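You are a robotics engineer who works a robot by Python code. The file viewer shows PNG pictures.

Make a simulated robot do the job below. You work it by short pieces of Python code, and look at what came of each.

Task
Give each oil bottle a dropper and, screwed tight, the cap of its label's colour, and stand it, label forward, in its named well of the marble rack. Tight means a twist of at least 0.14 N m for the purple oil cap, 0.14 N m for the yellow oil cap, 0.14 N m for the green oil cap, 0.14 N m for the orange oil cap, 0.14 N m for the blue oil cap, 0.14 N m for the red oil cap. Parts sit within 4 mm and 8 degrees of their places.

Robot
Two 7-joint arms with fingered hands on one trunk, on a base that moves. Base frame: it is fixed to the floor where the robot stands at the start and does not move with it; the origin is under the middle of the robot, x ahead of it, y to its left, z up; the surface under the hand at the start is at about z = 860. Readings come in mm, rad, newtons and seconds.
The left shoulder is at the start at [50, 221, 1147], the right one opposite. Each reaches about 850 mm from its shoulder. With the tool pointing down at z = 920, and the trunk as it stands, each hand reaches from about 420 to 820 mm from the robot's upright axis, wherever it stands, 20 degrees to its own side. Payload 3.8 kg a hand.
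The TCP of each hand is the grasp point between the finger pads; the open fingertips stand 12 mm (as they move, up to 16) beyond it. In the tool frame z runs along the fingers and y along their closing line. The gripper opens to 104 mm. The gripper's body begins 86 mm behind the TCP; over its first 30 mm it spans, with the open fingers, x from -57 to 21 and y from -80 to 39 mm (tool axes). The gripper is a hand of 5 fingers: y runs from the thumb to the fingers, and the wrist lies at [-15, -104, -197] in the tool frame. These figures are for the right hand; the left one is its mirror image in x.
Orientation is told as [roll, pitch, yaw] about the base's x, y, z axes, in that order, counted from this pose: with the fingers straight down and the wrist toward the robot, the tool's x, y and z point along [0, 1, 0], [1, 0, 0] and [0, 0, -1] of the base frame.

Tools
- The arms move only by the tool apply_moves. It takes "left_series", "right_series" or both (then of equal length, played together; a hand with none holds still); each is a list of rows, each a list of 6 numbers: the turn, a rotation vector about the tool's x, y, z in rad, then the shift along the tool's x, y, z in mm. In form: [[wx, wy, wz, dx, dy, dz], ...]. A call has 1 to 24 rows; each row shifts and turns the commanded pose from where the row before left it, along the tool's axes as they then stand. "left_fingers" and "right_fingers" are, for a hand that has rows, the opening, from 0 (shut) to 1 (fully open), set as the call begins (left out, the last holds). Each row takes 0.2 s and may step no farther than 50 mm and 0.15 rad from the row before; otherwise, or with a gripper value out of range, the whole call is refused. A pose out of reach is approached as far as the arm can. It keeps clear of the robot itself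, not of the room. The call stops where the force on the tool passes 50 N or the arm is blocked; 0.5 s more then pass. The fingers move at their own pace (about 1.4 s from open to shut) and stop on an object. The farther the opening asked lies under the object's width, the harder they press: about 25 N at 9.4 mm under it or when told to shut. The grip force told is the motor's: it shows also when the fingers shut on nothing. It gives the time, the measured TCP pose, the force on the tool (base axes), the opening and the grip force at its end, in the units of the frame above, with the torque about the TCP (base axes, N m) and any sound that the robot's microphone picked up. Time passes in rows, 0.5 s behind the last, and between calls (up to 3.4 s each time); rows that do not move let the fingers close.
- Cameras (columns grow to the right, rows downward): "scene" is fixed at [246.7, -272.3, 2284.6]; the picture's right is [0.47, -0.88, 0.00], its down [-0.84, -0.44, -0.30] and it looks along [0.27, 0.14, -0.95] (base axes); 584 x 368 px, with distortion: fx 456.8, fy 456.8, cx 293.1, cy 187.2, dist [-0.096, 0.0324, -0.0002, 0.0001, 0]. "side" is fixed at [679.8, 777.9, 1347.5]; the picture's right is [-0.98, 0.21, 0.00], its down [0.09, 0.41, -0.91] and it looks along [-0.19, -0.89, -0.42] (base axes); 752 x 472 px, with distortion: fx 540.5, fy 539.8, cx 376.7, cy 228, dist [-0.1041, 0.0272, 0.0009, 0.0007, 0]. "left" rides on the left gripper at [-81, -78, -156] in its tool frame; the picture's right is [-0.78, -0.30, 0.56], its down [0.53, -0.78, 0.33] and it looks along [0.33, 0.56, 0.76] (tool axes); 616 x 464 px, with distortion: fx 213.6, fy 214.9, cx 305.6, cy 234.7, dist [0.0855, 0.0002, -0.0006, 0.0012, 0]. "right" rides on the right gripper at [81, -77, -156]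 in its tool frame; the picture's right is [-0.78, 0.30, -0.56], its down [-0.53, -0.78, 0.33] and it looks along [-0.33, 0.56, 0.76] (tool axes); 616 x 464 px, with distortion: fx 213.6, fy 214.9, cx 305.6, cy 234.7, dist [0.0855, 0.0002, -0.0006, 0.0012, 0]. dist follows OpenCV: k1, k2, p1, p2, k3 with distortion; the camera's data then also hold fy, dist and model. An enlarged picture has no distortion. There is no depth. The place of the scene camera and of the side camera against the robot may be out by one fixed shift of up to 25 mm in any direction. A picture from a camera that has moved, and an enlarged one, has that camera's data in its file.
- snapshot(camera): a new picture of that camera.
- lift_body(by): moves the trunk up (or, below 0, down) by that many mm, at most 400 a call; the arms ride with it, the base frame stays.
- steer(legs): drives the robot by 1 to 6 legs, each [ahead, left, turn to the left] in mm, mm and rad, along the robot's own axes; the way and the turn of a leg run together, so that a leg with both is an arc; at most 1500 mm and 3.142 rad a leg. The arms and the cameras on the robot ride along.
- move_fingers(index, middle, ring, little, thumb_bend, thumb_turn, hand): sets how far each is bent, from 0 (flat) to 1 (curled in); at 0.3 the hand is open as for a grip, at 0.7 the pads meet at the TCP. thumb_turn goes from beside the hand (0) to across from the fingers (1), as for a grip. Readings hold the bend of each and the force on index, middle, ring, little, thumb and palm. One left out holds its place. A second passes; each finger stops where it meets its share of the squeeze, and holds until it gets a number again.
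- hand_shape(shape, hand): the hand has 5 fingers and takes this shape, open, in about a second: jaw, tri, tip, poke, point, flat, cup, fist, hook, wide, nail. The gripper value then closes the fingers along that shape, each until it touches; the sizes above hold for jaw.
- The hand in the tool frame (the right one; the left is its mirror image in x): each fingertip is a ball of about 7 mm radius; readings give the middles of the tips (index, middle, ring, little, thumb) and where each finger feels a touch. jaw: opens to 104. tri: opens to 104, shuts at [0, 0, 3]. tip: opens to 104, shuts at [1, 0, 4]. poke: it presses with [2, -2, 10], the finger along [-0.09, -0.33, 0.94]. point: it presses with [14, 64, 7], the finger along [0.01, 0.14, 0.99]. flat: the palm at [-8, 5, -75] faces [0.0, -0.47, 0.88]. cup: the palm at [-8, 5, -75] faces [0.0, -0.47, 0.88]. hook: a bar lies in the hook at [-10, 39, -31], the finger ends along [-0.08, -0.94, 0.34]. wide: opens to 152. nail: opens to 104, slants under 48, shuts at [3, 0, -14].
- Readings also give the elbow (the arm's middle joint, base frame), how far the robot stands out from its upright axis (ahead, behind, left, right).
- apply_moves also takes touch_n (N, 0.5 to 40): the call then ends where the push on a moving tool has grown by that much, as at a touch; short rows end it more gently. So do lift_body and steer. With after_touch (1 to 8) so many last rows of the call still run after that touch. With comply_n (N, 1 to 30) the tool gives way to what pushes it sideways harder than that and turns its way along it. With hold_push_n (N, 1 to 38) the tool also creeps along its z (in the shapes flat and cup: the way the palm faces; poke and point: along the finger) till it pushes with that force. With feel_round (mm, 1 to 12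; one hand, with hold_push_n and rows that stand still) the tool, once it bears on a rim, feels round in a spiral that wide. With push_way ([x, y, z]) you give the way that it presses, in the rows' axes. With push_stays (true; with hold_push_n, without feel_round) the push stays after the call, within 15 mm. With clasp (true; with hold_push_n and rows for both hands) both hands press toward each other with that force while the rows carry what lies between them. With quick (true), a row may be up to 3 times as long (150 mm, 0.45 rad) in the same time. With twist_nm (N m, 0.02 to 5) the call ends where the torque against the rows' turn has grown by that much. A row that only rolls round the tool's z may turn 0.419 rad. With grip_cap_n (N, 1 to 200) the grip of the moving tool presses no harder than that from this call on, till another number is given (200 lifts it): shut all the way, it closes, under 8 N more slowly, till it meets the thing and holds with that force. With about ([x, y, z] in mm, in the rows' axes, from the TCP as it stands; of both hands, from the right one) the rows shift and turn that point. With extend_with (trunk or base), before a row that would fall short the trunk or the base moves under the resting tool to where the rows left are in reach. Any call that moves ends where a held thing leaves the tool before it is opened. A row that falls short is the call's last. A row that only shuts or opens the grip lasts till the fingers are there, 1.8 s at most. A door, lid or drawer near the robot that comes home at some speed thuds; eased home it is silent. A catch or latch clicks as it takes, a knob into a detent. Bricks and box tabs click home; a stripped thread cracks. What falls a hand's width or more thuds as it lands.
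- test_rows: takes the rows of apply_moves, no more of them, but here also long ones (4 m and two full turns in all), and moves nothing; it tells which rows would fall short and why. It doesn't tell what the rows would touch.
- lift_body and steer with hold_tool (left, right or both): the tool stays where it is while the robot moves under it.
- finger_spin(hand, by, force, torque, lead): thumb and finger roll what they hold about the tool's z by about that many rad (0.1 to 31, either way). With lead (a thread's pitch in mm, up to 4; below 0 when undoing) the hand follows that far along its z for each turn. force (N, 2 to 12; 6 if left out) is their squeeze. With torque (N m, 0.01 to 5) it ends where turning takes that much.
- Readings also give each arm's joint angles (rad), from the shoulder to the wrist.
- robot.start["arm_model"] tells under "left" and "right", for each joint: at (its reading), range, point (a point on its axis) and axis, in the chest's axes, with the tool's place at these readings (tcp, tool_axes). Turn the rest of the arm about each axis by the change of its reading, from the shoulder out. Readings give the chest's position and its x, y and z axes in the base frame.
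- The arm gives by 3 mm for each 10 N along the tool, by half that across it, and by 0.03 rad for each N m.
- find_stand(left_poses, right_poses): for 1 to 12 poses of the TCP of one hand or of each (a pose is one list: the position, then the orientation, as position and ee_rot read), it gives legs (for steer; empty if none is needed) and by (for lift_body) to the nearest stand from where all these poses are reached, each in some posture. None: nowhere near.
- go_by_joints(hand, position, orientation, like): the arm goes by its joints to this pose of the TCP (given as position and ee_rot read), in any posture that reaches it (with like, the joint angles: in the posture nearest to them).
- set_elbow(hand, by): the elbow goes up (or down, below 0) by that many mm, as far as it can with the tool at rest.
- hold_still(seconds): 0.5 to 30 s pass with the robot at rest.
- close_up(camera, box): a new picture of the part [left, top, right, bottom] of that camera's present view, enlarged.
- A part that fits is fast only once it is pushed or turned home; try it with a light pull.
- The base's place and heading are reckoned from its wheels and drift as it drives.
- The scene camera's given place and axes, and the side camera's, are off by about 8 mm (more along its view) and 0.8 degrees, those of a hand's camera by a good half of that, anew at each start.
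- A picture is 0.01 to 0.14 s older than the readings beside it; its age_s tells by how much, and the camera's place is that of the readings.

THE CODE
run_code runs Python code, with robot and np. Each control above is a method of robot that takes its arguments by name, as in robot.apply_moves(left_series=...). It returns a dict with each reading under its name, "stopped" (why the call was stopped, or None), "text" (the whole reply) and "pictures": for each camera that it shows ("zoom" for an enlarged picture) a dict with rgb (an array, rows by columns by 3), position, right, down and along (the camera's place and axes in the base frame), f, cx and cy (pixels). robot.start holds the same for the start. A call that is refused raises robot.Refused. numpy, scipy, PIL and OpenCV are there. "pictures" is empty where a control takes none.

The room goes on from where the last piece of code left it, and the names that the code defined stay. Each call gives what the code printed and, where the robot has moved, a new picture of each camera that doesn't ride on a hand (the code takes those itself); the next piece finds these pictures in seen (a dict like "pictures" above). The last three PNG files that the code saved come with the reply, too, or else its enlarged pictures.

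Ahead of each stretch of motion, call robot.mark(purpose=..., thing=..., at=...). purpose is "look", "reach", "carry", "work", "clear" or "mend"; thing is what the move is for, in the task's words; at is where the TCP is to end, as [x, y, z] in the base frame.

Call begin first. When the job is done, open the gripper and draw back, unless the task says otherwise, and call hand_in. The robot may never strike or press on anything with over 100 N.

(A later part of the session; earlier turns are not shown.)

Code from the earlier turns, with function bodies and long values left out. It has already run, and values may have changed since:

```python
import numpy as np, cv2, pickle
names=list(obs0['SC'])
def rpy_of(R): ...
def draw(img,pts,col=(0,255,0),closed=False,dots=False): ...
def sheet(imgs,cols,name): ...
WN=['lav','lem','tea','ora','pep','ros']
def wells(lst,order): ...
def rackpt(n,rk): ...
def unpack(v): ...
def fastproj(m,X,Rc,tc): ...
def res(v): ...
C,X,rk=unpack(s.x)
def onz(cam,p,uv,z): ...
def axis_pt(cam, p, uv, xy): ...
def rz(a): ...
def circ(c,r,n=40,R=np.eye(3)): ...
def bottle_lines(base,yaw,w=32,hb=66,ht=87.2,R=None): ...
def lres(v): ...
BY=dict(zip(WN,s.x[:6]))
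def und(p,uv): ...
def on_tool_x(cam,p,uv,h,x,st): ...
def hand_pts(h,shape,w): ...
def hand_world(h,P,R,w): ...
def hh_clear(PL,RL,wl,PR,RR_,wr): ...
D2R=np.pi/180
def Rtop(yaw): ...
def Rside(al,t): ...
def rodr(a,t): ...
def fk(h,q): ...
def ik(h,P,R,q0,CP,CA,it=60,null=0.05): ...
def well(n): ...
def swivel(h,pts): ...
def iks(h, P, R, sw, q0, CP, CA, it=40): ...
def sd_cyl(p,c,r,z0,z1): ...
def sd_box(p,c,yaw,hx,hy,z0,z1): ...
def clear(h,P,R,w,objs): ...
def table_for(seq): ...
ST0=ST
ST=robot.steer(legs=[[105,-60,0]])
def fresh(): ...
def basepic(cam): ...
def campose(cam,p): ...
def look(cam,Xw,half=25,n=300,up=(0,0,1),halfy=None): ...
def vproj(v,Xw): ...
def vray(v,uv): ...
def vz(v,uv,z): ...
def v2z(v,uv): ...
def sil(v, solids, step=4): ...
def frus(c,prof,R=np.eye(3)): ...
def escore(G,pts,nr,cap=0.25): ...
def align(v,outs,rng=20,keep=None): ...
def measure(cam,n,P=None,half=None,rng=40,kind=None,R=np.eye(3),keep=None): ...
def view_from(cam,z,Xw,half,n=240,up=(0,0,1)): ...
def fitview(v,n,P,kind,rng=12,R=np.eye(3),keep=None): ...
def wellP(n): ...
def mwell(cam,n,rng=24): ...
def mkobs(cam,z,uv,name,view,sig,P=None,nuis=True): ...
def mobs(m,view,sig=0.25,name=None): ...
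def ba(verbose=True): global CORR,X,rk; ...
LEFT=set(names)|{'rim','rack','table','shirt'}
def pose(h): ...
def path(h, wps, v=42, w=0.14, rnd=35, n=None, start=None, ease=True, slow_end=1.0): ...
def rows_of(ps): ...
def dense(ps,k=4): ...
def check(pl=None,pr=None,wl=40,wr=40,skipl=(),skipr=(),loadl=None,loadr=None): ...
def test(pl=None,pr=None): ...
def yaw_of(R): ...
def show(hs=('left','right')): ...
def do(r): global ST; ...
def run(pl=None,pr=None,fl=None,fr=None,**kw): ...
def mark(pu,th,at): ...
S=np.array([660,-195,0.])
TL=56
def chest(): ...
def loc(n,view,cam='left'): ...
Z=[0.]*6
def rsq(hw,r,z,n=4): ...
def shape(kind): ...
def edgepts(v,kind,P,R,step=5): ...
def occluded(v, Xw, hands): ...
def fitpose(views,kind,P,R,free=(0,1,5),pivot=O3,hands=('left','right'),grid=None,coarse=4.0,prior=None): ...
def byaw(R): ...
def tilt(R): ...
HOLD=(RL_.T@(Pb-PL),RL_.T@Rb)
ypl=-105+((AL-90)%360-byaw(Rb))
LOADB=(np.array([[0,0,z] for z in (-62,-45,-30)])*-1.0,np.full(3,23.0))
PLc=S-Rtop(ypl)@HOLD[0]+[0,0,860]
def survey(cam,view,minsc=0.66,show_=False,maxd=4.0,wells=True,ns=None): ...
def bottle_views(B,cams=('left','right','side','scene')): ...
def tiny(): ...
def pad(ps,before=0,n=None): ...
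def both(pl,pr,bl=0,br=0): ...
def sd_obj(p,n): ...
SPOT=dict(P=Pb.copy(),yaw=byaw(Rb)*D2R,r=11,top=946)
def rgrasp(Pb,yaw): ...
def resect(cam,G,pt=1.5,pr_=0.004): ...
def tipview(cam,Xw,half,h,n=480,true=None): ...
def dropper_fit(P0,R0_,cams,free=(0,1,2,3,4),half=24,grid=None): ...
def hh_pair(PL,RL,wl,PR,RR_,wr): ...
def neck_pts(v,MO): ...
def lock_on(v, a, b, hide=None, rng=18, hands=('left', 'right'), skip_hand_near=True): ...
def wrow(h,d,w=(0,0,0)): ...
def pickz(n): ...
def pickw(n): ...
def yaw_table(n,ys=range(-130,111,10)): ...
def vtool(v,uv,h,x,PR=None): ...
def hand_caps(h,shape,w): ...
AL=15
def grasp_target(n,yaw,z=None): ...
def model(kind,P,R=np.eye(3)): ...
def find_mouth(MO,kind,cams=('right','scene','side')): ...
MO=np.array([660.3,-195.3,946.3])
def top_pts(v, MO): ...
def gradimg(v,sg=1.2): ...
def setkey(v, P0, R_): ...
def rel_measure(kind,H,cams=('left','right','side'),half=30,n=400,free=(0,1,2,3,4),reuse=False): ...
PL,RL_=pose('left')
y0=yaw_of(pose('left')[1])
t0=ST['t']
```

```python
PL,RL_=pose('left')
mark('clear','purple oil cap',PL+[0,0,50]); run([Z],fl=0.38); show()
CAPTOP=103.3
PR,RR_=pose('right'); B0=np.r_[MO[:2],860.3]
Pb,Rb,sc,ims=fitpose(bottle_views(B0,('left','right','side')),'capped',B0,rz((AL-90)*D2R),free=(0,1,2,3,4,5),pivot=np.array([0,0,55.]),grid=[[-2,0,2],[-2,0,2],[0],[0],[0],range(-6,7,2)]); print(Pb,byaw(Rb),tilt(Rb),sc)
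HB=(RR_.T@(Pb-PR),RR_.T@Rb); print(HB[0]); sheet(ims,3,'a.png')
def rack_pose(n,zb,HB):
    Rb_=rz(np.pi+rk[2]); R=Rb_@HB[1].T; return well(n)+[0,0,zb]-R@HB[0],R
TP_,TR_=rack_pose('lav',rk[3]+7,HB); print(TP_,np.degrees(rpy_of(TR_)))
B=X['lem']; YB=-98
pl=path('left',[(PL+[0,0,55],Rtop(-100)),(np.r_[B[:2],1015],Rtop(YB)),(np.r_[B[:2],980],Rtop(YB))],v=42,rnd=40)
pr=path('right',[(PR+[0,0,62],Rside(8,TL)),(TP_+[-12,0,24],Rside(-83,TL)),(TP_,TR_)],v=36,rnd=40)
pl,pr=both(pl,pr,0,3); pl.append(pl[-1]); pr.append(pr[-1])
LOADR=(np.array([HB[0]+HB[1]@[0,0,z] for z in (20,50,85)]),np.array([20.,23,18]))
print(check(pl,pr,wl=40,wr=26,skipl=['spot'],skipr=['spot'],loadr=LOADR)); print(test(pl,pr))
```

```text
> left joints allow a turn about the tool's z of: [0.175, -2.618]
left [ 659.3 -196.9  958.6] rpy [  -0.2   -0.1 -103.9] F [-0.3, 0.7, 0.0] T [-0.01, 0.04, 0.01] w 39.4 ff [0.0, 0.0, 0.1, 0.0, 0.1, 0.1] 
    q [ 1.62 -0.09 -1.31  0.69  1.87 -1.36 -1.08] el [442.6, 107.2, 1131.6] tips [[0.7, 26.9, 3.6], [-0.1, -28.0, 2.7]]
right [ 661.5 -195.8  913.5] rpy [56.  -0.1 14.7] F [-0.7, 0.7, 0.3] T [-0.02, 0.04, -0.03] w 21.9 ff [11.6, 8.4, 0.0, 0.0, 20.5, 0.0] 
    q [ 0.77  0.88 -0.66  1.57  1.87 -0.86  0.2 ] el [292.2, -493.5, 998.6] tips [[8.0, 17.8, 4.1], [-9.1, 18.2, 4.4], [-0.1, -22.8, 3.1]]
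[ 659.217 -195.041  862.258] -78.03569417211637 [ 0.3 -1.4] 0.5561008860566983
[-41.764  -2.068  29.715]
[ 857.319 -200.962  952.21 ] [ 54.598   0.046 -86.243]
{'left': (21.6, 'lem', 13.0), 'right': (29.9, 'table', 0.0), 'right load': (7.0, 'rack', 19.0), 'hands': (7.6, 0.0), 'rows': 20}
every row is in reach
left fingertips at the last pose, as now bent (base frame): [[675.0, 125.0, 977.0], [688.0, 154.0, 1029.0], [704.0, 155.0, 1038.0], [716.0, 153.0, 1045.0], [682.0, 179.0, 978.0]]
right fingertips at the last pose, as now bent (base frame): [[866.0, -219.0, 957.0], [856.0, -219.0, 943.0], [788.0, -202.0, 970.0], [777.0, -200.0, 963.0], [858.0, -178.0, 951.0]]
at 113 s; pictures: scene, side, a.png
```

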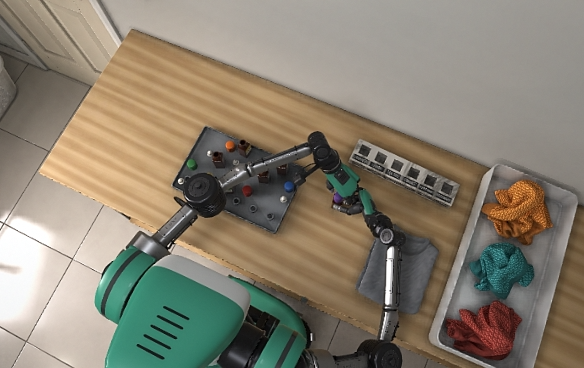

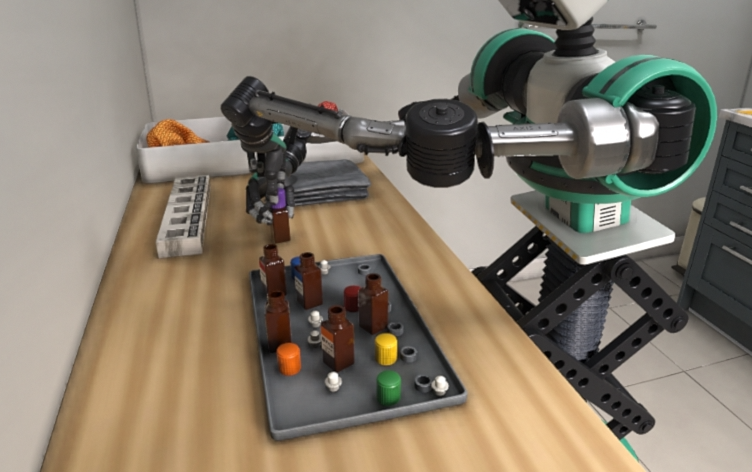

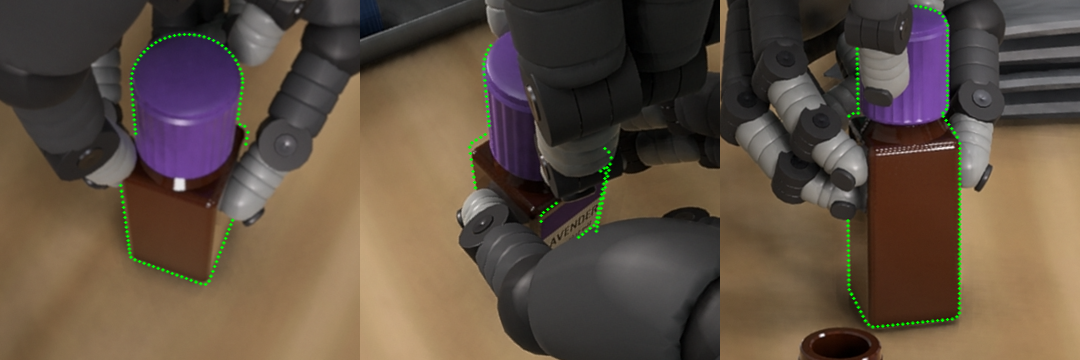

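```python
mark('carry','lavender oil bottle',TP_-[0,0,35])
run(pl,pr); show(); LEFT.discard('spot')
G=survey('right','right4',show_=True,ns=[n for n in names if n in LEFT]); G2=survey('left','left5',wells=False); ba()
PR,RR_=pose('right'); B0=PR+RR_@HB[0]
V=[look(c,B0+[0,0,35],75,480,up=(1,0,0) if c=='scene' else (0,0,1)) for c in ('right','side','scene')]
Pb,Rb,sc,ims=fitpose(V,'capped',B0,RR_@HB[1],free=(0,1,2,3,4,5),pivot=np.array([0,0,55.]),grid=[[-2,0,2],[-2,0,2],[-2,0,2],[0],[0],[0]]); print(Pb-wellP('lav'),B0-wellP('lav'),byaw(Rb),tilt(Rb),sc)
for v,im in zip(V,ims):
    for n in WN[:2]: draw(im,vproj(v,model('w',wellP(n))[0][0][[0,1,3,2]]),(0,255,255),True)
sheet(ims,3,'a.png')
```

```text
left off aim [-0.7  2.   0.6] [ 0.    0.   -0.15]
right off aim [-0.2  1.1 -0.3] [-0.15 -0.13  0.18]
  > left joints allow a turn about the tool's z of: [0.698, -4.363]
  > right joints allow a turn about the tool's z of: [1.396, -6.283]
left [677.5 153.  980.6] rpy [  0.    0.  -98.1] F [0.3, -0.3, 0.5] T [-0.02, -0.02, 0.01] w 39.4 ff [0.0, 0.0, 0.0, 0.1, 0.1, 0.0] 
    q [ 1.57  0.72 -1.21  1.09  1.98 -1.6  -1.31] el [392.5, 333.8, 1123.2] tips [[0.7, 26.9, 3.6], [-0.1, -28.0, 2.7]]
right [ 857.1 -199.9  951.9] rpy [ 54.7  -0.1 -86.1] F [0.1, 0.2, -1.9] T [0.02, 0.01, -0.01] w 22.0 ff [11.5, 7.9, 0.0, 0.1, 19.4, 0.1] 
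    q [ 1.13  0.11 -0.82  1.1  -0.32 -1.47  2.43] el [411.8, -289.3, 1004.0] tips [[8.0, 17.8, 4.1], [-8.3, 17.9, 4.4], [1.6, -22.8, 3.4]]
right [('Wpep', [-0.8, -0.7]), ('Wros', [-0.9, -1.1])] left out ['Wlem', 'Wora']
left [('lem', [0.5, -0.3]), ('tea', [0.4, -0.1]), ('pep', [0.3, -0.3]), ('ros', [0.3, -0.6]), ('c_ora', [0.5, -0.2]), ('c_lem', [0.5, 0.0]), ('c_ros', [0.3, -0.3]), ('d2', [0.6, -0.3]), ('d3', [0.6, -0.3]), ('d4', [0.3, -0.3]), ('d6', [-0.0, -0.5]), ('r2', [0.6, 0.2]), ('r3', [0.4, 0.1]), ('r5', [0.0, -0.3])] left out ['ora', 'c_pep', 'r4', 'r6']
rms 0.64 worst [('scene', None, 'Wlem', 1.6), ('scene', None, 'w_pep_FL', 1.6), ('left', 'left1', 'd5', 1.6), ('scene', None, 'w_lav_BR', 1.4), ('side', 'prepoint', None, 1.4)]
scene [-0.01  -0.797  0.114] [ 6.483 -4.652  8.367] sd [2.5 3.  1.4]
side [-0.375  0.166 -0.081] [ 1.416  8.614 10.298] sd [0.9 0.8 1. ]
left [0.376 0.006 0.11 ] [-0.123  0.697  3.086] sd [0.4 0.4 0.5]
right [-0.242 -0.204 -0.251] [-2.323  0.303  8.675] sd [0.5 0.5 0.6]
z [951.147 897.634 890.466 875.755] [0.501 0.526 0.532 0.55 ] off [ 2.316 -1.474 -0.   ] rack [ 856.882 -198.94     0.018  893.985  860.689   57.966   34.25    47.455   31.424   32.513]
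right1 [-0.3  0.8  0.8] [ 0.22 -0.01 -0.56]
right2 [ 2.4 -2.6 -2.7] [-0.29 -0.16  0.17]
right3 [-0.4  3.7  2.6] [ 0.25 -0.03 -0.25]
right4 [-0.5 -0.6 -0.1] [-0.08  0.05  0.05]
[0.304 0.952 6.869] [0.216 1.009 6.655] -176.9700152486152 [-0.2 -0.8] 0.612005371446003
at 118 s; pictures: scene, side, s.png, a.png
```

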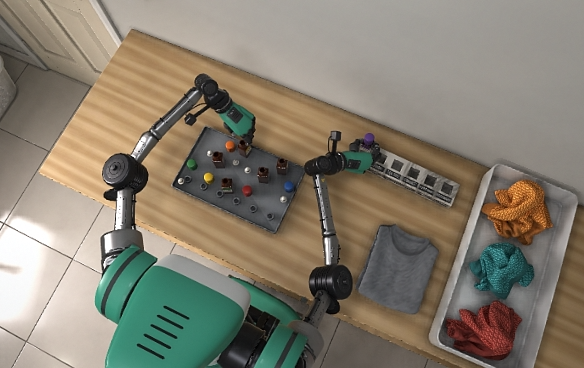

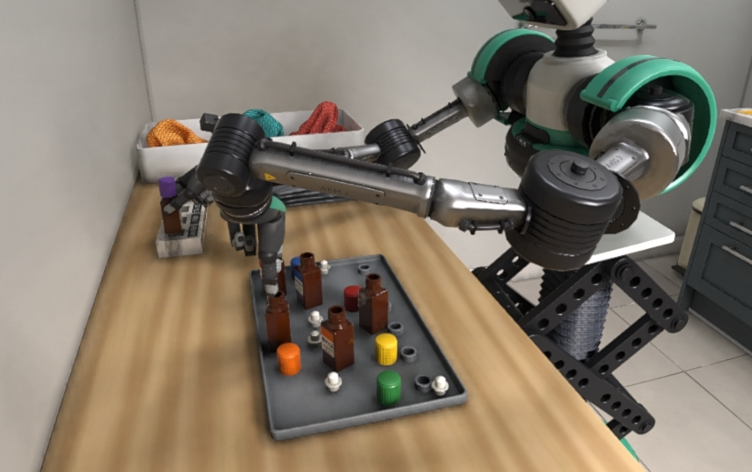

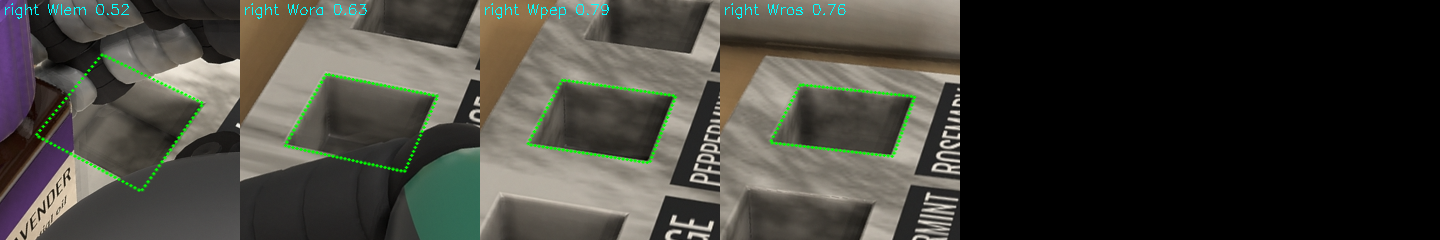

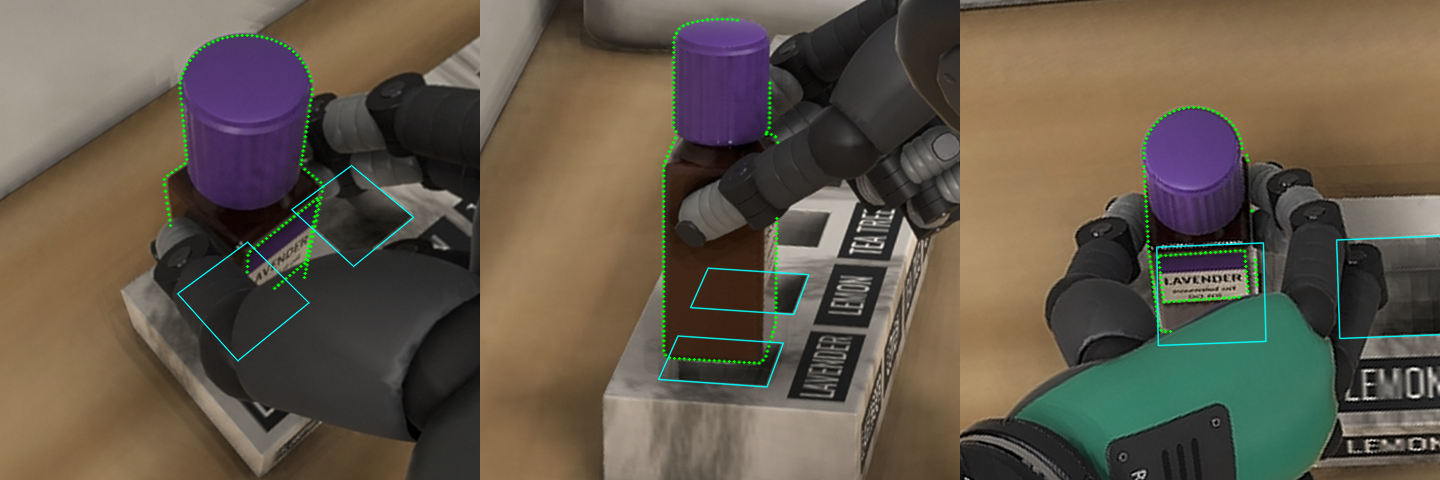

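```python
def rack_measure(n,HB,cams=('side','scene'),free=(0,1,2,5)):
    PR,RR_=pose('right'); B0=PR+RR_@HB[0]
    V=[look(c,B0+[0,0,40],62 if c!='scene' else 48,560,up=(1,0,0) if c=='scene' else (0,0,1)) for c in cams]
    Pb,Rb,sc,ims=fitpose(V,'capped',B0,RR_@HB[1],free=free,pivot=np.array([0,0,55.]),grid=[[-2,-1,0,1,2],[-2,-1,0,1,2],[-2,0,2]]+[[0]]*(len(free)-3),coarse=3.0)
    print('foot - well',(Pb-wellP(n)).round(1),'by reading',(B0-wellP(n)).round(1),'yaw off',round((byaw(Rb)-np.degrees(rk[2]))%360-180,1),'tilt',tilt(Rb),round(sc,2))
    for v,im in zip(V,ims): draw(im,vproj(v,model('w',wellP(n))[0][0][[0,1,3,2]]),(0,255,255),True)
    sheet(ims,len(ims),'a.png'); return Pb,Rb
Pb,Rb=rack_measure('lav',HB,free=(0,1,2,3,4,5)); Pb,Rb=rack_measure('lav',HB)
```

```text
foot - well [0.4 0.6 6.3] by reading [0.2 1.  6.7] yaw off 1.7 tilt [-0.3 -0.5] 0.62
foot - well [0.2 0.4 6.5] by reading [0.2 1.  6.7] yaw off 2.2 tilt [-0.1  0.1] 0.59
at 118 s; pictures: a.png
```

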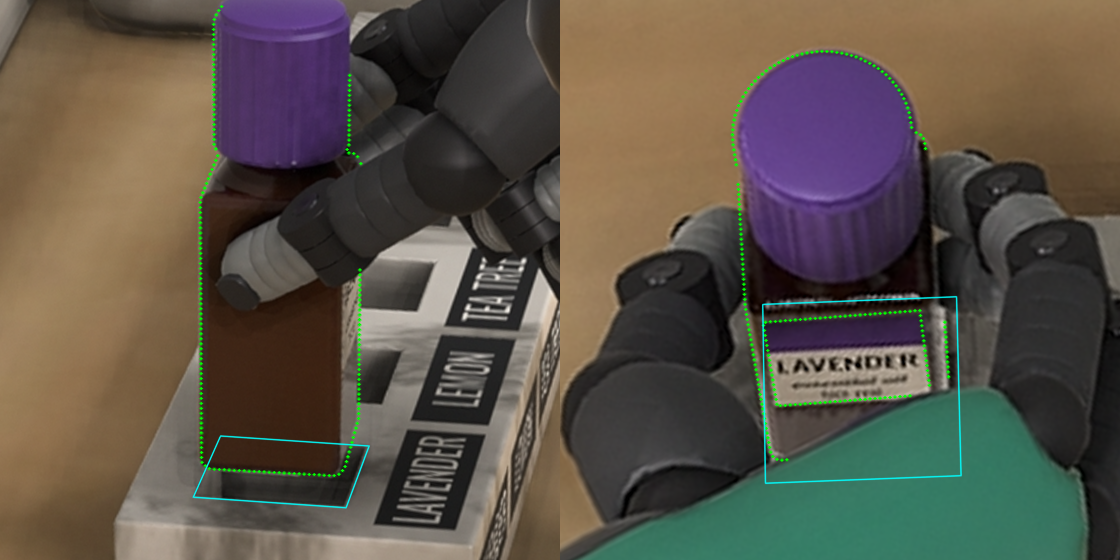

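```python
PR,RR_=pose('right')
def down_path(h,P,R,dxy,dyaw,steps,pivot):
    R1=rz(dyaw*D2R)@R; P1=pivot+rz(dyaw*D2R)@(P-pivot)+np.r_[dxy,0]; ps=[(P,R)]; z=0
    for s_ in steps: z+=s_; ps.append((P1-[0,0,z],R1))
    return ps
pr=down_path('right',PR,RR_,[-0.2,0.0],-2.0,[2,2.5,3,4,5,5,5,4,3,2,2,2,2],Pb)
run(None,rows_of(pr),touch_n=5); show(['right']); print(pose('right')[0]-PR)
HB=(RR_.T@(Pb-PR),RR_.T@Rb); Pb,Rb=rack_measure('lav',HB)
```

```text
STOPPED: stopped in row 11 (right hand): the force on the tool changed by as much as was asked; the commanded pose now lies on the row's line, as far along as the tool got
  > right joints allow a turn about the tool's z of: [1.222, -6.283]
  > stopped in row 11 (right hand): the force on the tool changed by as much as was asked; the commanded pose now lies on the row's line, as far along as the tool got
right [ 858.8 -200.8  922.4] rpy [ 54.7  -0.1 -88.1] F [0.2, 0.4, 1.3] T [-0.06, -0.02, -0.01] w 22.9 ff [11.4, 9.4, 0.0, 0.0, 20.8, 0.0] 
    q [ 1.11  0.07 -0.83  1.   -0.37 -1.44  2.5 ] el [407.5, -277.0, 999.2] tips [[9.1, 18.0, 4.5], [-8.3, 17.9, 4.4], [1.6, -22.8, 3.4]]
[  1.7  -0.9 -29.5]
foot - well [  0.8  -0.1 -22.3] by reading [  2.   -0.5 -23. ] yaw off 2.7 tilt [-0.1  0.1] 0.5
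at 120 s; pictures: scene, side, a.png
```

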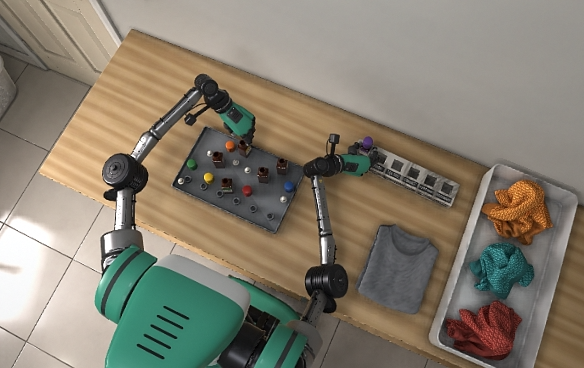

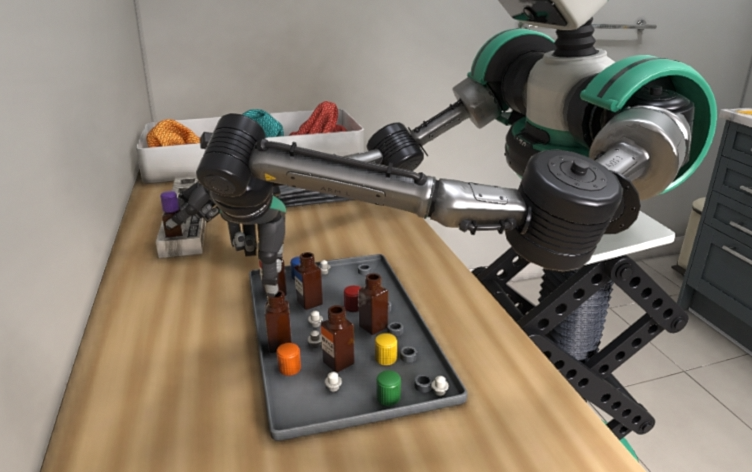

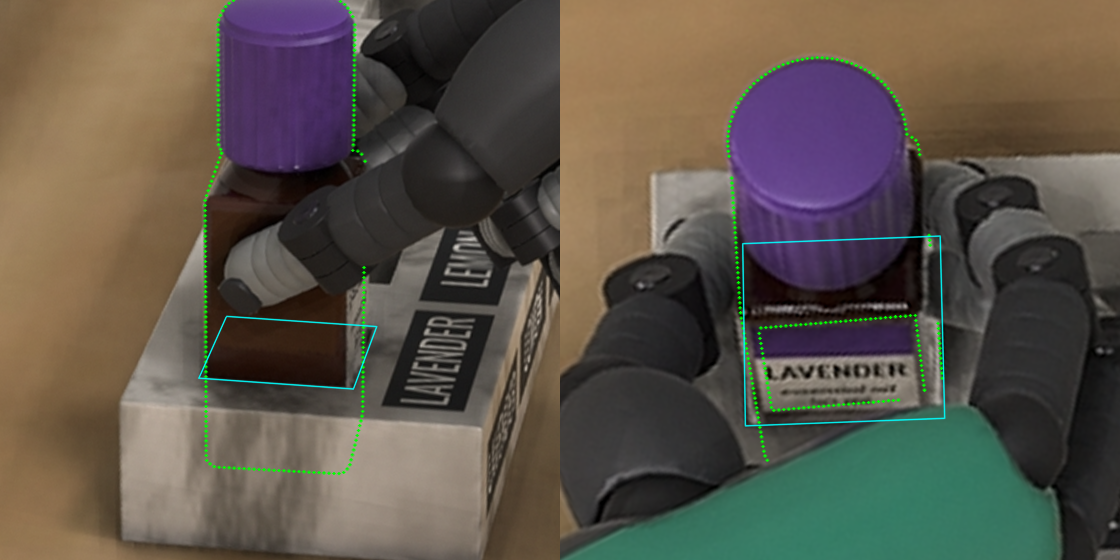

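```python
ims=[]
for cam,n in (('scene','pep'),('right','pep')):
    v=look(cam,wellP(n)-[0,0,8],30,520,up=(1,0,0) if cam=='scene' else (0,0,1)); im=v['rgb'].copy()
    for dz,col in ((0,(0,255,255)),(-23,(0,255,0)),(-28,(255,0,0))): 
        q=vproj(v,model('w',wellP(n)+[0,0,dz])[0][0][[0,1,3,2,0]]); draw(im,np.vstack([np.linspace(a,b,12) for a,b in zip(q,q[1:])]),col,dots=True)
    ims.append(im)
sheet(ims,2,'a.png')
```

```text
at 120 s; pictures: a.png
```

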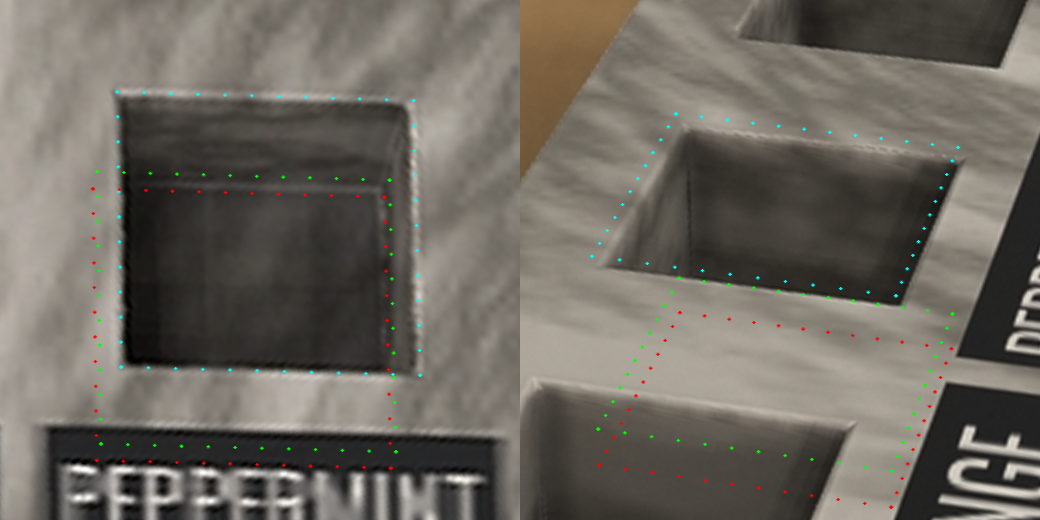

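```python
import re, json
def cmd(h):
    P,R=pose(h); out=[]
    for d in (0.0,0.33,0.66):
        row=[0,0,0]+[float(x) for x in R.T@np.full(3,d)]
        t=robot.test_rows(**{h+'_series':[row]})['text']; tips=np.array(json.loads(re.search(r'\[\[.*\]\]',t).group(0)))
        out.append((tips-np.array(ST[h+'_fingertips'])@R.T).mean(0)-d)
    return np.mean(out,0),R
print(cmd('left')[0]-pose('left')[0],cmd('right')[0]-pose('right')[0])
PR,RR_=pose('right')
mark('clear','lavender oil bottle',PR-RR_[:,2]*60); run(None,[Z],fr=0.37); show(['right'])
LEFT.add('in_lav')
G=survey('left',None,wells=False); TL_=resect('left',G); bias=TL_[0]-pose('left')[0]
GB=grasp_target('lem',YB)
pl=path('left',[(GB-bias+[0,0,18],Rtop(YB)),(GB-bias,Rtop(YB))],v=13,start=cmd('left'))
pr=path('right',[(PR-RR_[:,2]*62,RR_)],v=20,start=cmd('right'))
pl,pr=both(pl,pr); pl.append(pl[-1]); pr.append(pr[-1])
print(check(pl,pr,wl=39,wr=37))
mark('reach','lemon oil bottle',GB)
run(pl,pr); show()
G=survey('left',None,wells=False); TL_=resect('left',G); print(TL_[1].T@(X['lem']-TL_[0]))
def racked(n,cams=('right','side','scene')):
    B0=wellP(n)-[0,0,23.5]; V=[look(c,B0+[0,0,60],55,420,up=(1,0,0) if c=='scene' else (0,0,1)) for c in cams]
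    global shape
    sh0=shape
    def sh(kind):
        sol,ln=sh0(kind); sol[0]=sol[0].copy(); sol[0][:,2]=np.maximum(sol[0][:,2],24); return sol,ln
    shape=sh
    try: Pb,Rb,sc,ims=fitpose(V,'capped',B0,rz(np.pi+rk[2]),free=(0,1,2,3,4,5),pivot=np.array([0,0,55.]),grid=[[-1,0,1],[-1,0,1],[-2,0,2],[0],[0],[0]],coarse=3.0)
    finally: shape=sh0
    print(n,'foot - well',(Pb-wellP(n)).round(1),'yaw off',round((byaw(Rb)-np.degrees(rk[2]))%360-180,1),'tilt',tilt(Rb),round(sc,2)); return ims
sheet(racked('lav'),3,'a.png')
```

```text
[ 1.087 -0.228 -1.017] [-2.428 -0.294 -0.295]
  > right joints allow a turn about the tool's z of: [1.222, -6.283]
right [ 856.9 -201.3  921.8] rpy [ 54.6   0.1 -88.1] F [0.4, -0.4, -0.2] T [0.01, 0.01, 0.01] w 37.3 ff [0.0, 0.1, 0.1, 0.0, 0.1, 0.0] 
    q [ 1.1   0.07 -0.82  1.01 -0.37 -1.44  2.5 ] el [407.5, -278.4, 1001.3] tips [[8.8, 26.0, 4.1], [-8.9, 26.0, 3.8], [-0.1, -27.6, 3.8]]
left [('lem', [0.5, -0.1]), ('tea', [0.5, 0.1]), ('pep', [0.5, 0.0]), ('ros', [0.3, -0.2]), ('c_ora', [0.5, -0.1]), ('c_lem', [0.7, 0.1]), ('c_ros', [0.4, -0.0]), ('d2', [0.7, -0.2]), ('d3', [0.7, -0.2]), ('d4', [0.5, -0.1]), ('d6', [0.2, -0.1]), ('r2', [0.8, 0.2]), ('r3', [0.6, 0.2]), ('r5', [0.3, -0.0])] left out ['ora', 'c_pep', 'r4', 'r6']
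true tool - read: [-0.58  0.13  0.08] [ 0.04 -0.01  0.1 ] rms 0.07
{'left': (5.7, 'lem', 4.0), 'right': (-1.0, 'in_lav', 2.0), 'hands': (160.3, 2.0), 'rows': 7}
left off aim [ 0.3 -0.9 -0.1] [ 0.    0.   -0.15]
right off aim [-0.5  0.9 -0.5] [ 0.06 -0.06  0.  ]
  > left joints allow a turn about the tool's z of: [0.698, -4.363]
  > right joints allow a turn about the tool's z of: [1.571, -6.283]
left [678.9 148.9 945.3] rpy [  0.    0.  -98.1] F [0.6, -0.3, 0.2] T [0.03, 0.03, -0.01] w 39.4 ff [0.0, 0.0, 0.1, 0.1, 0.0, 0.0] 
    q [ 1.5   0.72 -1.21  1.1   1.96 -1.55 -1.34] el [391.0, 333.4, 1109.6] tips [[0.7, 26.9, 3.6], [-0.1, -28.0, 2.7]]
right [ 807.7 -201.5  957.7] rpy [ 54.8   0.  -88.1] F [0.1, -0.5, 0.7] T [-0.02, -0.01, 0.01] w 37.5 ff [0.1, 0.1, 0.0, 0.0, 0.0, 0.0] 
    q [ 1.01  0.17 -0.8   1.37 -0.37 -1.64  2.41] el [394.6, -309.4, 976.7] tips [[8.8, 26.0, 4.1], [-8.9, 26.0, 3.8], [0.4, -27.3, 2.8]]
left [('lem', [1.2, -0.4]), ('tea', [0.8, -0.9]), ('pep', [1.0, -0.8]), ('ros', [1.4, -0.7]), ('c_ora', [0.9, -0.4]), ('c_lem', [0.7, -0.6]), ('c_ros', [1.0, -0.8]), ('d2', [0.8, -0.5]), ('d3', [1.0, -0.6]), ('d4', [1.0, -0.7]), ('d6', [1.0, -0.7]), ('r2', [0.7, -0.5]), ('r3', [0.8, -0.7]), ('r5', [0.9, -0.9])] left out ['ora', 'c_pep', 'r4', 'r6']
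true tool - read: [-1.01  0.39 -0.22] [-0.02 -0.07 -0.06] rms 0.09
[ 0.056 -1.609 -6.07 ]
lav foot - well [  0.7  -0.7 -24. ] yaw off -0.6 tilt [-0.3  0.7] 0.58
at 123 s; pictures: scene, side, a.png
```

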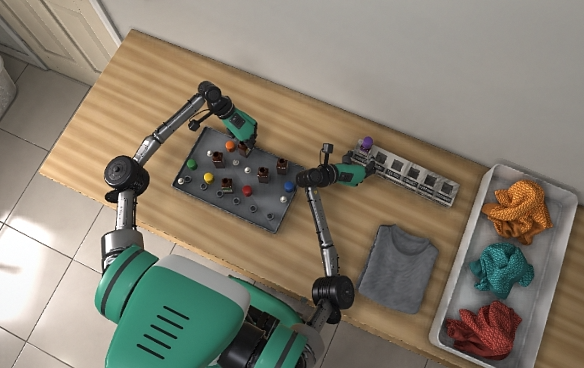

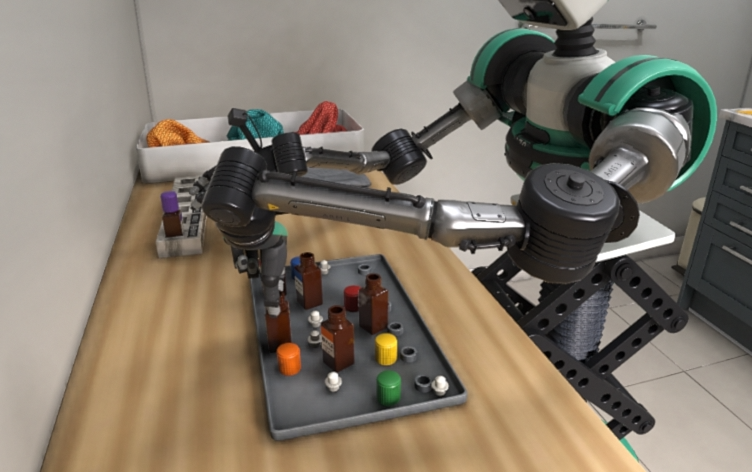

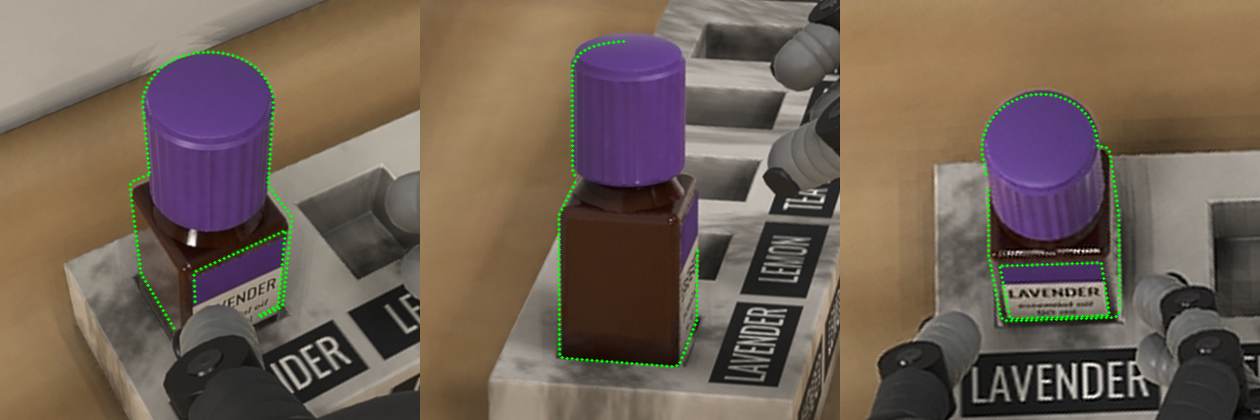

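```python
_sd2=sd_obj
def sd_obj(p,n):
    if n.startswith('in_'):
        c=well(n[3:]); return np.minimum(np.minimum(sd_box(p,c,rk[2],14,14,870,933)-2,sd_cyl(p,c,14.8,941,974)),sd_cyl(p,c,12,933,941))
    return _sd2(p,n)
NAME=dict(lav='lavender',lem='lemon',tea='tea tree',ora='orange',pep='peppermint',ros='rosemary'); COL=dict(lav='purple',lem='yellow',tea='green',ora='orange',pep='blue',ros='red')
def rgrasp(Pb,yaw,back=7.0):
    R=Rside(yaw+90,TL); f=R[:,2]*[1,1,0]; f/=np.linalg.norm(f); return np.r_[Pb[:2],860.5+52]-back*f,R
def pinch_bottle(n):
    global HOLD
    run([Z],fl=0.0,grip_cap_n=12); show(['left']); LEFT.discard(n)
    B0=np.r_[X[n][:2],865.3]
    Pb,Rb,sc,ims=fitpose(bottle_views(B0,('left','side','scene')),'bottle',B0,rz(BY[n]),free=(0,1,2,3,4,5),pivot=np.array([0,0,60.]),grid=[[-1,0,1],[-1,0,1],[0],[0],[0],range(-8,9,2)])
    print(Pb-B0,'yaw',byaw(Rb),np.degrees(BY[n]),tilt(Rb),sc); sheet(ims,3,'a.png')
    PL,RL_=pose('left'); HOLD=(RL_.T@(Pb-PL),RL_.T@Rb); print(HOLD[0]); return Pb,Rb
def plan_carry(n,Rb,ztop=1058,bl=4,label=None,turn=None):
    global PLc,ypl
    PL,RL_=cmd('left'); y0=yaw_of(RL_); label=AL-90 if label is None else label
    d=(label-byaw(Rb)+180)%360-180 if turn is None else turn; ypl=y0+d; print('left yaw',y0,'->',ypl)
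    PLc=S-Rtop(ypl)@HOLD[0]+[0,0,860.5]
    pl=path('left',[(np.r_[PL[:2],ztop],Rtop(y0+np.clip(d*0.05,-5,5))),(np.r_[PLc[0]+(PL[0]-PLc[0])*0.15,-110,ztop],None),(np.r_[PLc[:2],1000],Rtop(ypl-np.clip(d*0.05,-5,5))),(PLc+[0,0,6],Rtop(ypl))],v=46,w=0.148,rnd=60,start=(PL,RL_))
    GR,RG=rgrasp(S,label); PR,RR_=cmd('right')
    pr=path('right',[(GR-RG[:,2]*70+[45,0,25],None),(GR-RG[:,2]*70,RG)],v=40,w=0.148,start=(PR,RR_))
    pl,pr=both(pl,pr,bl,0); pl.append(pl[-1]); pr.append(pr[-1])
    print(check(pl,pr,wl=17,wr=58,loadl=LOADB)); print(test(pl,pr).split('\n')[0]); return pl,pr
Pb,Rb=pinch_bottle('lem'); pl,pr=plan_carry('lem',Rb,bl=3)
```

```text
> left joints allow a turn about the tool's z of: [0.698, -4.363]
left [678.9 149.  945.1] rpy [  0.    0.  -98.1] F [0.9, -0.3, -0.6] T [-0.01, 0.03, 0.01] w 17.4 ff [10.2, 0.0, 0.0, 0.0, 10.2, 0.1] 
    q [ 1.5   0.72 -1.21  1.1   1.96 -1.55 -1.34] el [391.0, 333.4, 1109.6] tips [[-0.7, 15.1, 3.2], [-1.2, -14.9, 2.5]]
[-0.199 -0.033  0.76 ] yaw -87.48344394663445 -93.22278219681549 [ 0.1 -1.5] 0.5672196454833376
[-1.18  -1.697 79.04 ]
left yaw -98.14767030591003 -> -85.66422635927557
{'left': (42.4, 'c_ora', 0.0), 'left load': (1.9, 'rim', 0.0), 'right': (32.7, 'in_lav', 0.0), 'hands': (19.0, 17.0), 'rows': 18}
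every row is in reach
at 125 s; pictures: scene, side, a.png
```

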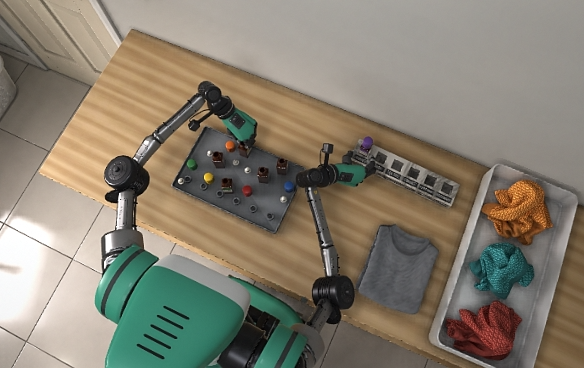

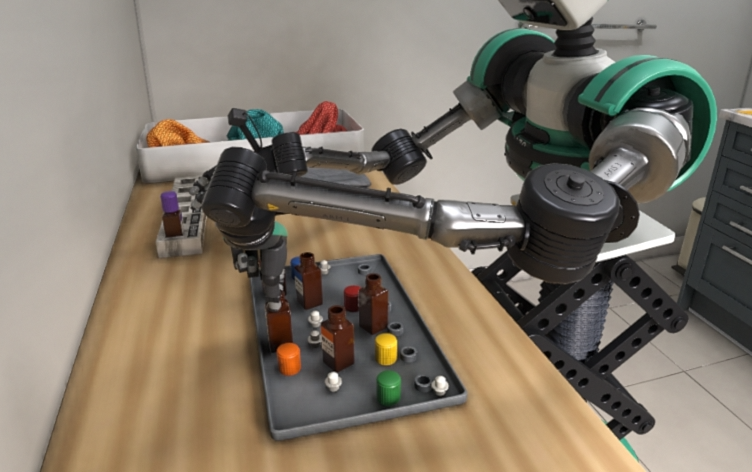

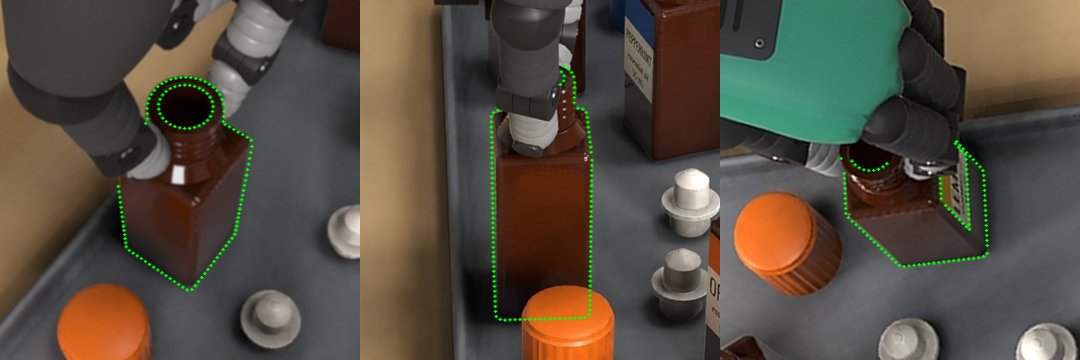

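```python
def carry_and_set(n,pl,pr):
    mark('carry',NAME[n]+' oil bottle',PLc)
    run(pl,pr,fr=0.56); show()
    PL,RL_=pose('left'); B0=PL+RL_@HOLD[0]
    Pb,Rb,sc,ims=fitpose(bottle_views(B0,('left','right','side')),'bottle',B0,RL_@HOLD[1],free=(0,1,2,3,4,5),pivot=np.array([0,0,70.]),grid=[[0],[0],[0],range(-4,5,2),range(-4,5,2),range(-4,5,2)])
    print('hanging',Pb,B0,byaw(Rb),tilt(Rb),sc); sheet(ims,3,'a.png')
    assert ST['left_grip_width']>12 and np.abs(tilt(Rb)).max()<5
    h=Pb[2]-860.5
    run([[0,0,0,0,0,max(1.0,h-2.5)]]+[[0,0,0,0,0,1.3]]*5,touch_n=2.5); show(['left']); print(pose('left')[0]-PL)
    return Pb-[0,0,h],Rb
Pb,Rb=carry_and_set('lem',pl,pr)
```

```text
left off aim [1.3 0.  0.3] [ 0.18 -0.1   0.12]
right off aim [-0.3  0.1 -0.7] [-0.01 -0.48 -0.28]
  > left joints allow a turn about the tool's z of: [0.349, -2.269]
  > right joints allow a turn about the tool's z of: [2.269, -1.222]
left [ 662.6 -196.6  945.8] rpy [  0.1   0.2 -85.5] F [-0.2, -0.3, -0.5] T [-0.04, 0.01, 0.0] w 17.3 ff [10.2, 0.0, 0.1, 0.0, 10.0, 0.1] 
    q [ 1.59  0.07 -1.38  1.    1.74 -1.13 -0.65] el [443.0, 150.4, 1123.5] tips [[-0.7, 15.1, 3.2], [0.3, -15.3, 2.3]]
right [ 676.5 -257.7  950.9] rpy [55.9 -0.5 14.7] F [-0.8, 0.1, 1.3] T [-0.04, 0.06, 0.02] w 57.3 ff [0.0, 0.0, 0.1, 0.1, 0.0, 0.0] 
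    q [ 0.83  0.93 -0.6   1.46  1.98 -1.    0.11] el [293.5, -504.1, 1019.8] tips [[8.8, 36.2, 4.1], [-8.4, 35.6, 3.5], [-0.2, -37.6, 2.4]]
hanging [ 662.842 -194.551  865.53 ] [ 661.431 -194.751  866.763] -74.84854055511634 [ 0.2 -0.6] 0.5479954620893901
STOPPED: stopped in row 6 (left hand): the force on the tool changed by as much as was asked; the commanded pose now lies on the row's line, as far along as the tool got
  > left joints allow a turn about the tool's z of: [0.349, -2.269]
  > stopped in row 6 (left hand): the force on the tool changed by as much as was asked; the commanded pose now lies on the row's line, as far along as the tool got
left [ 662.7 -196.7  940.1] rpy [  0.1   0.2 -85.5] F [-0.2, 0.3, 0.6] T [0.03, -0.01, 0.01] w 17.4 ff [10.4, 0.1, 0.1, 0.0, 10.4, 0.0] 
    q [ 1.58  0.06 -1.38  1.    1.73 -1.12 -0.65] el [447.7, 151.3, 1117.7] tips [[-0.7, 15.1, 3.2], [0.3, -15.3, 2.3]]
[ 0.1 -0.1 -5.7]
at 131 s; pictures: scene, side, a.png
```

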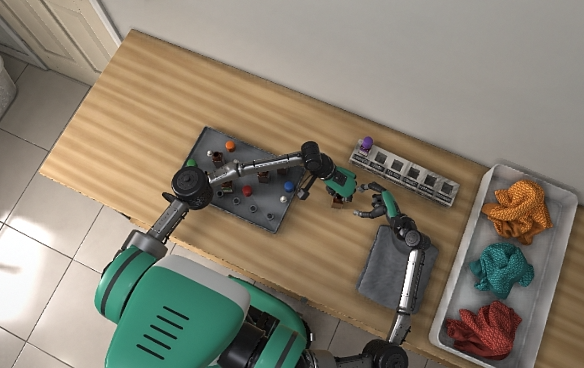

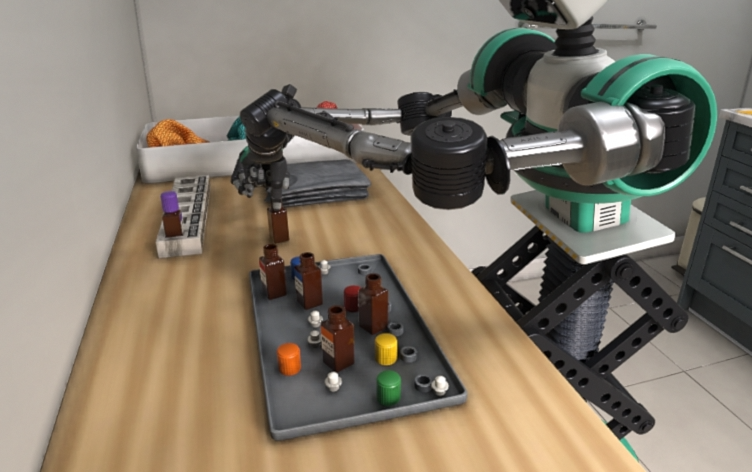

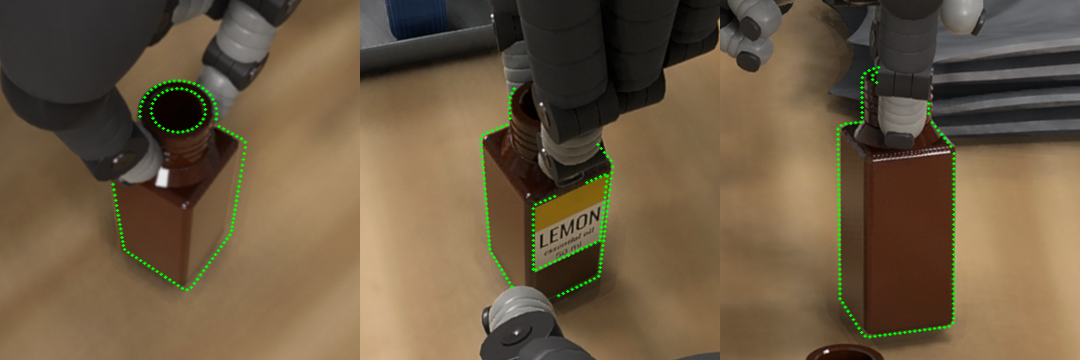

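```python
def release_bottle(n,Pb,Rb):
    PL,RL_=pose('left'); mark('clear',NAME[n]+' oil bottle',PL+[0,0,60]); run([Z],fl=0.33)
    Pb,Rb,sc,ims=fitpose(bottle_views(Pb,('left','right','side')),'bottle',Pb,rz(byaw(Rb)*D2R),free=(0,1,2,5),pivot=np.array([0,0,40.]),grid=[[-1,0,1],[-1,0,1],[0],range(-4,5,1)]); print('standing',Pb,byaw(Rb),sc,ST['left_grip_width'])
    SPOT.update(P=Pb.copy(),yaw=byaw(Rb)*D2R,top=946.5,r=11); LEFT.add('spot'); sheet(ims,3,'a.png'); return Pb,Rb
Pb,Rb=release_bottle('lem',Pb,Rb)
for n in ['d2','d3','d4','d5','d6','c_lem']: yaw_table(n)
```

```text
standing [ 661.565 -195.813  859.257] -74.31490960129955 0.6137508820366543 34.2
d2 -130:-13 -120:-12 -110:-8 -100:-11 -90:-11 -80:-7 -70:-2 -60:2 -50:7 -40:12 -30:15 -20:15 -10:17 0:20 10:16 20:10 30:4 40:0 50:-6 60:-11 70:-15 80:-12 90:-7 100:-1 110:4
d3 -130:3 -120:5 -110:5 -100:-1 -90:-6 -80:-8 -70:-9 -60:-9 -50:-8 -40:-6 -30:-3 -20:2 -10:-1 0:-5 10:-6 20:-10 30:-12 40:-15 50:-17 60:-12 70:-12 80:-11 90:-9 100:-8 110:-7
d4 -130:-6 -120:-5 -110:0 -100:-1 -90:-2 -80:1 -70:0 -60:0 -50:2 -40:6 -30:11 -20:15 -10:15 0:19 10:19 20:17 30:17 40:16 50:11 60:6 70:2 80:0 90:-3 100:-4 110:-3
d5 -130:1 -120:1 -110:1 -100:1 -90:1 -80:0 -70:0 -60:0 -50:0 -40:0 -30:0 -20:0 -10:0 0:0 10:1 20:1 30:0 40:0 50:0 60:0 70:0 80:0 90:0 100:0 110:0
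d6 -130:0 -120:0 -110:0 -100:0 -90:0 -80:0 -70:0 -60:0 -50:0 -40:0 -30:1 -20:0 -10:-2 0:-5 10:-5 20:-4 30:-2 40:0 50:1 60:1 70:1 80:1 90:1 100:1 110:1
c_lem -130:4 -120:5 -110:1 -100:0 -90:-3 -80:-5 -70:-6 -60:-1 -50:-5 -40:-3 -30:2 -20:0 -10:0 0:2 10:0 20:0 30:2 40:7 50:13 60:14 70:12 80:8 90:4 100:4 110:7
at 133 s; pictures: scene, side, a.png
```

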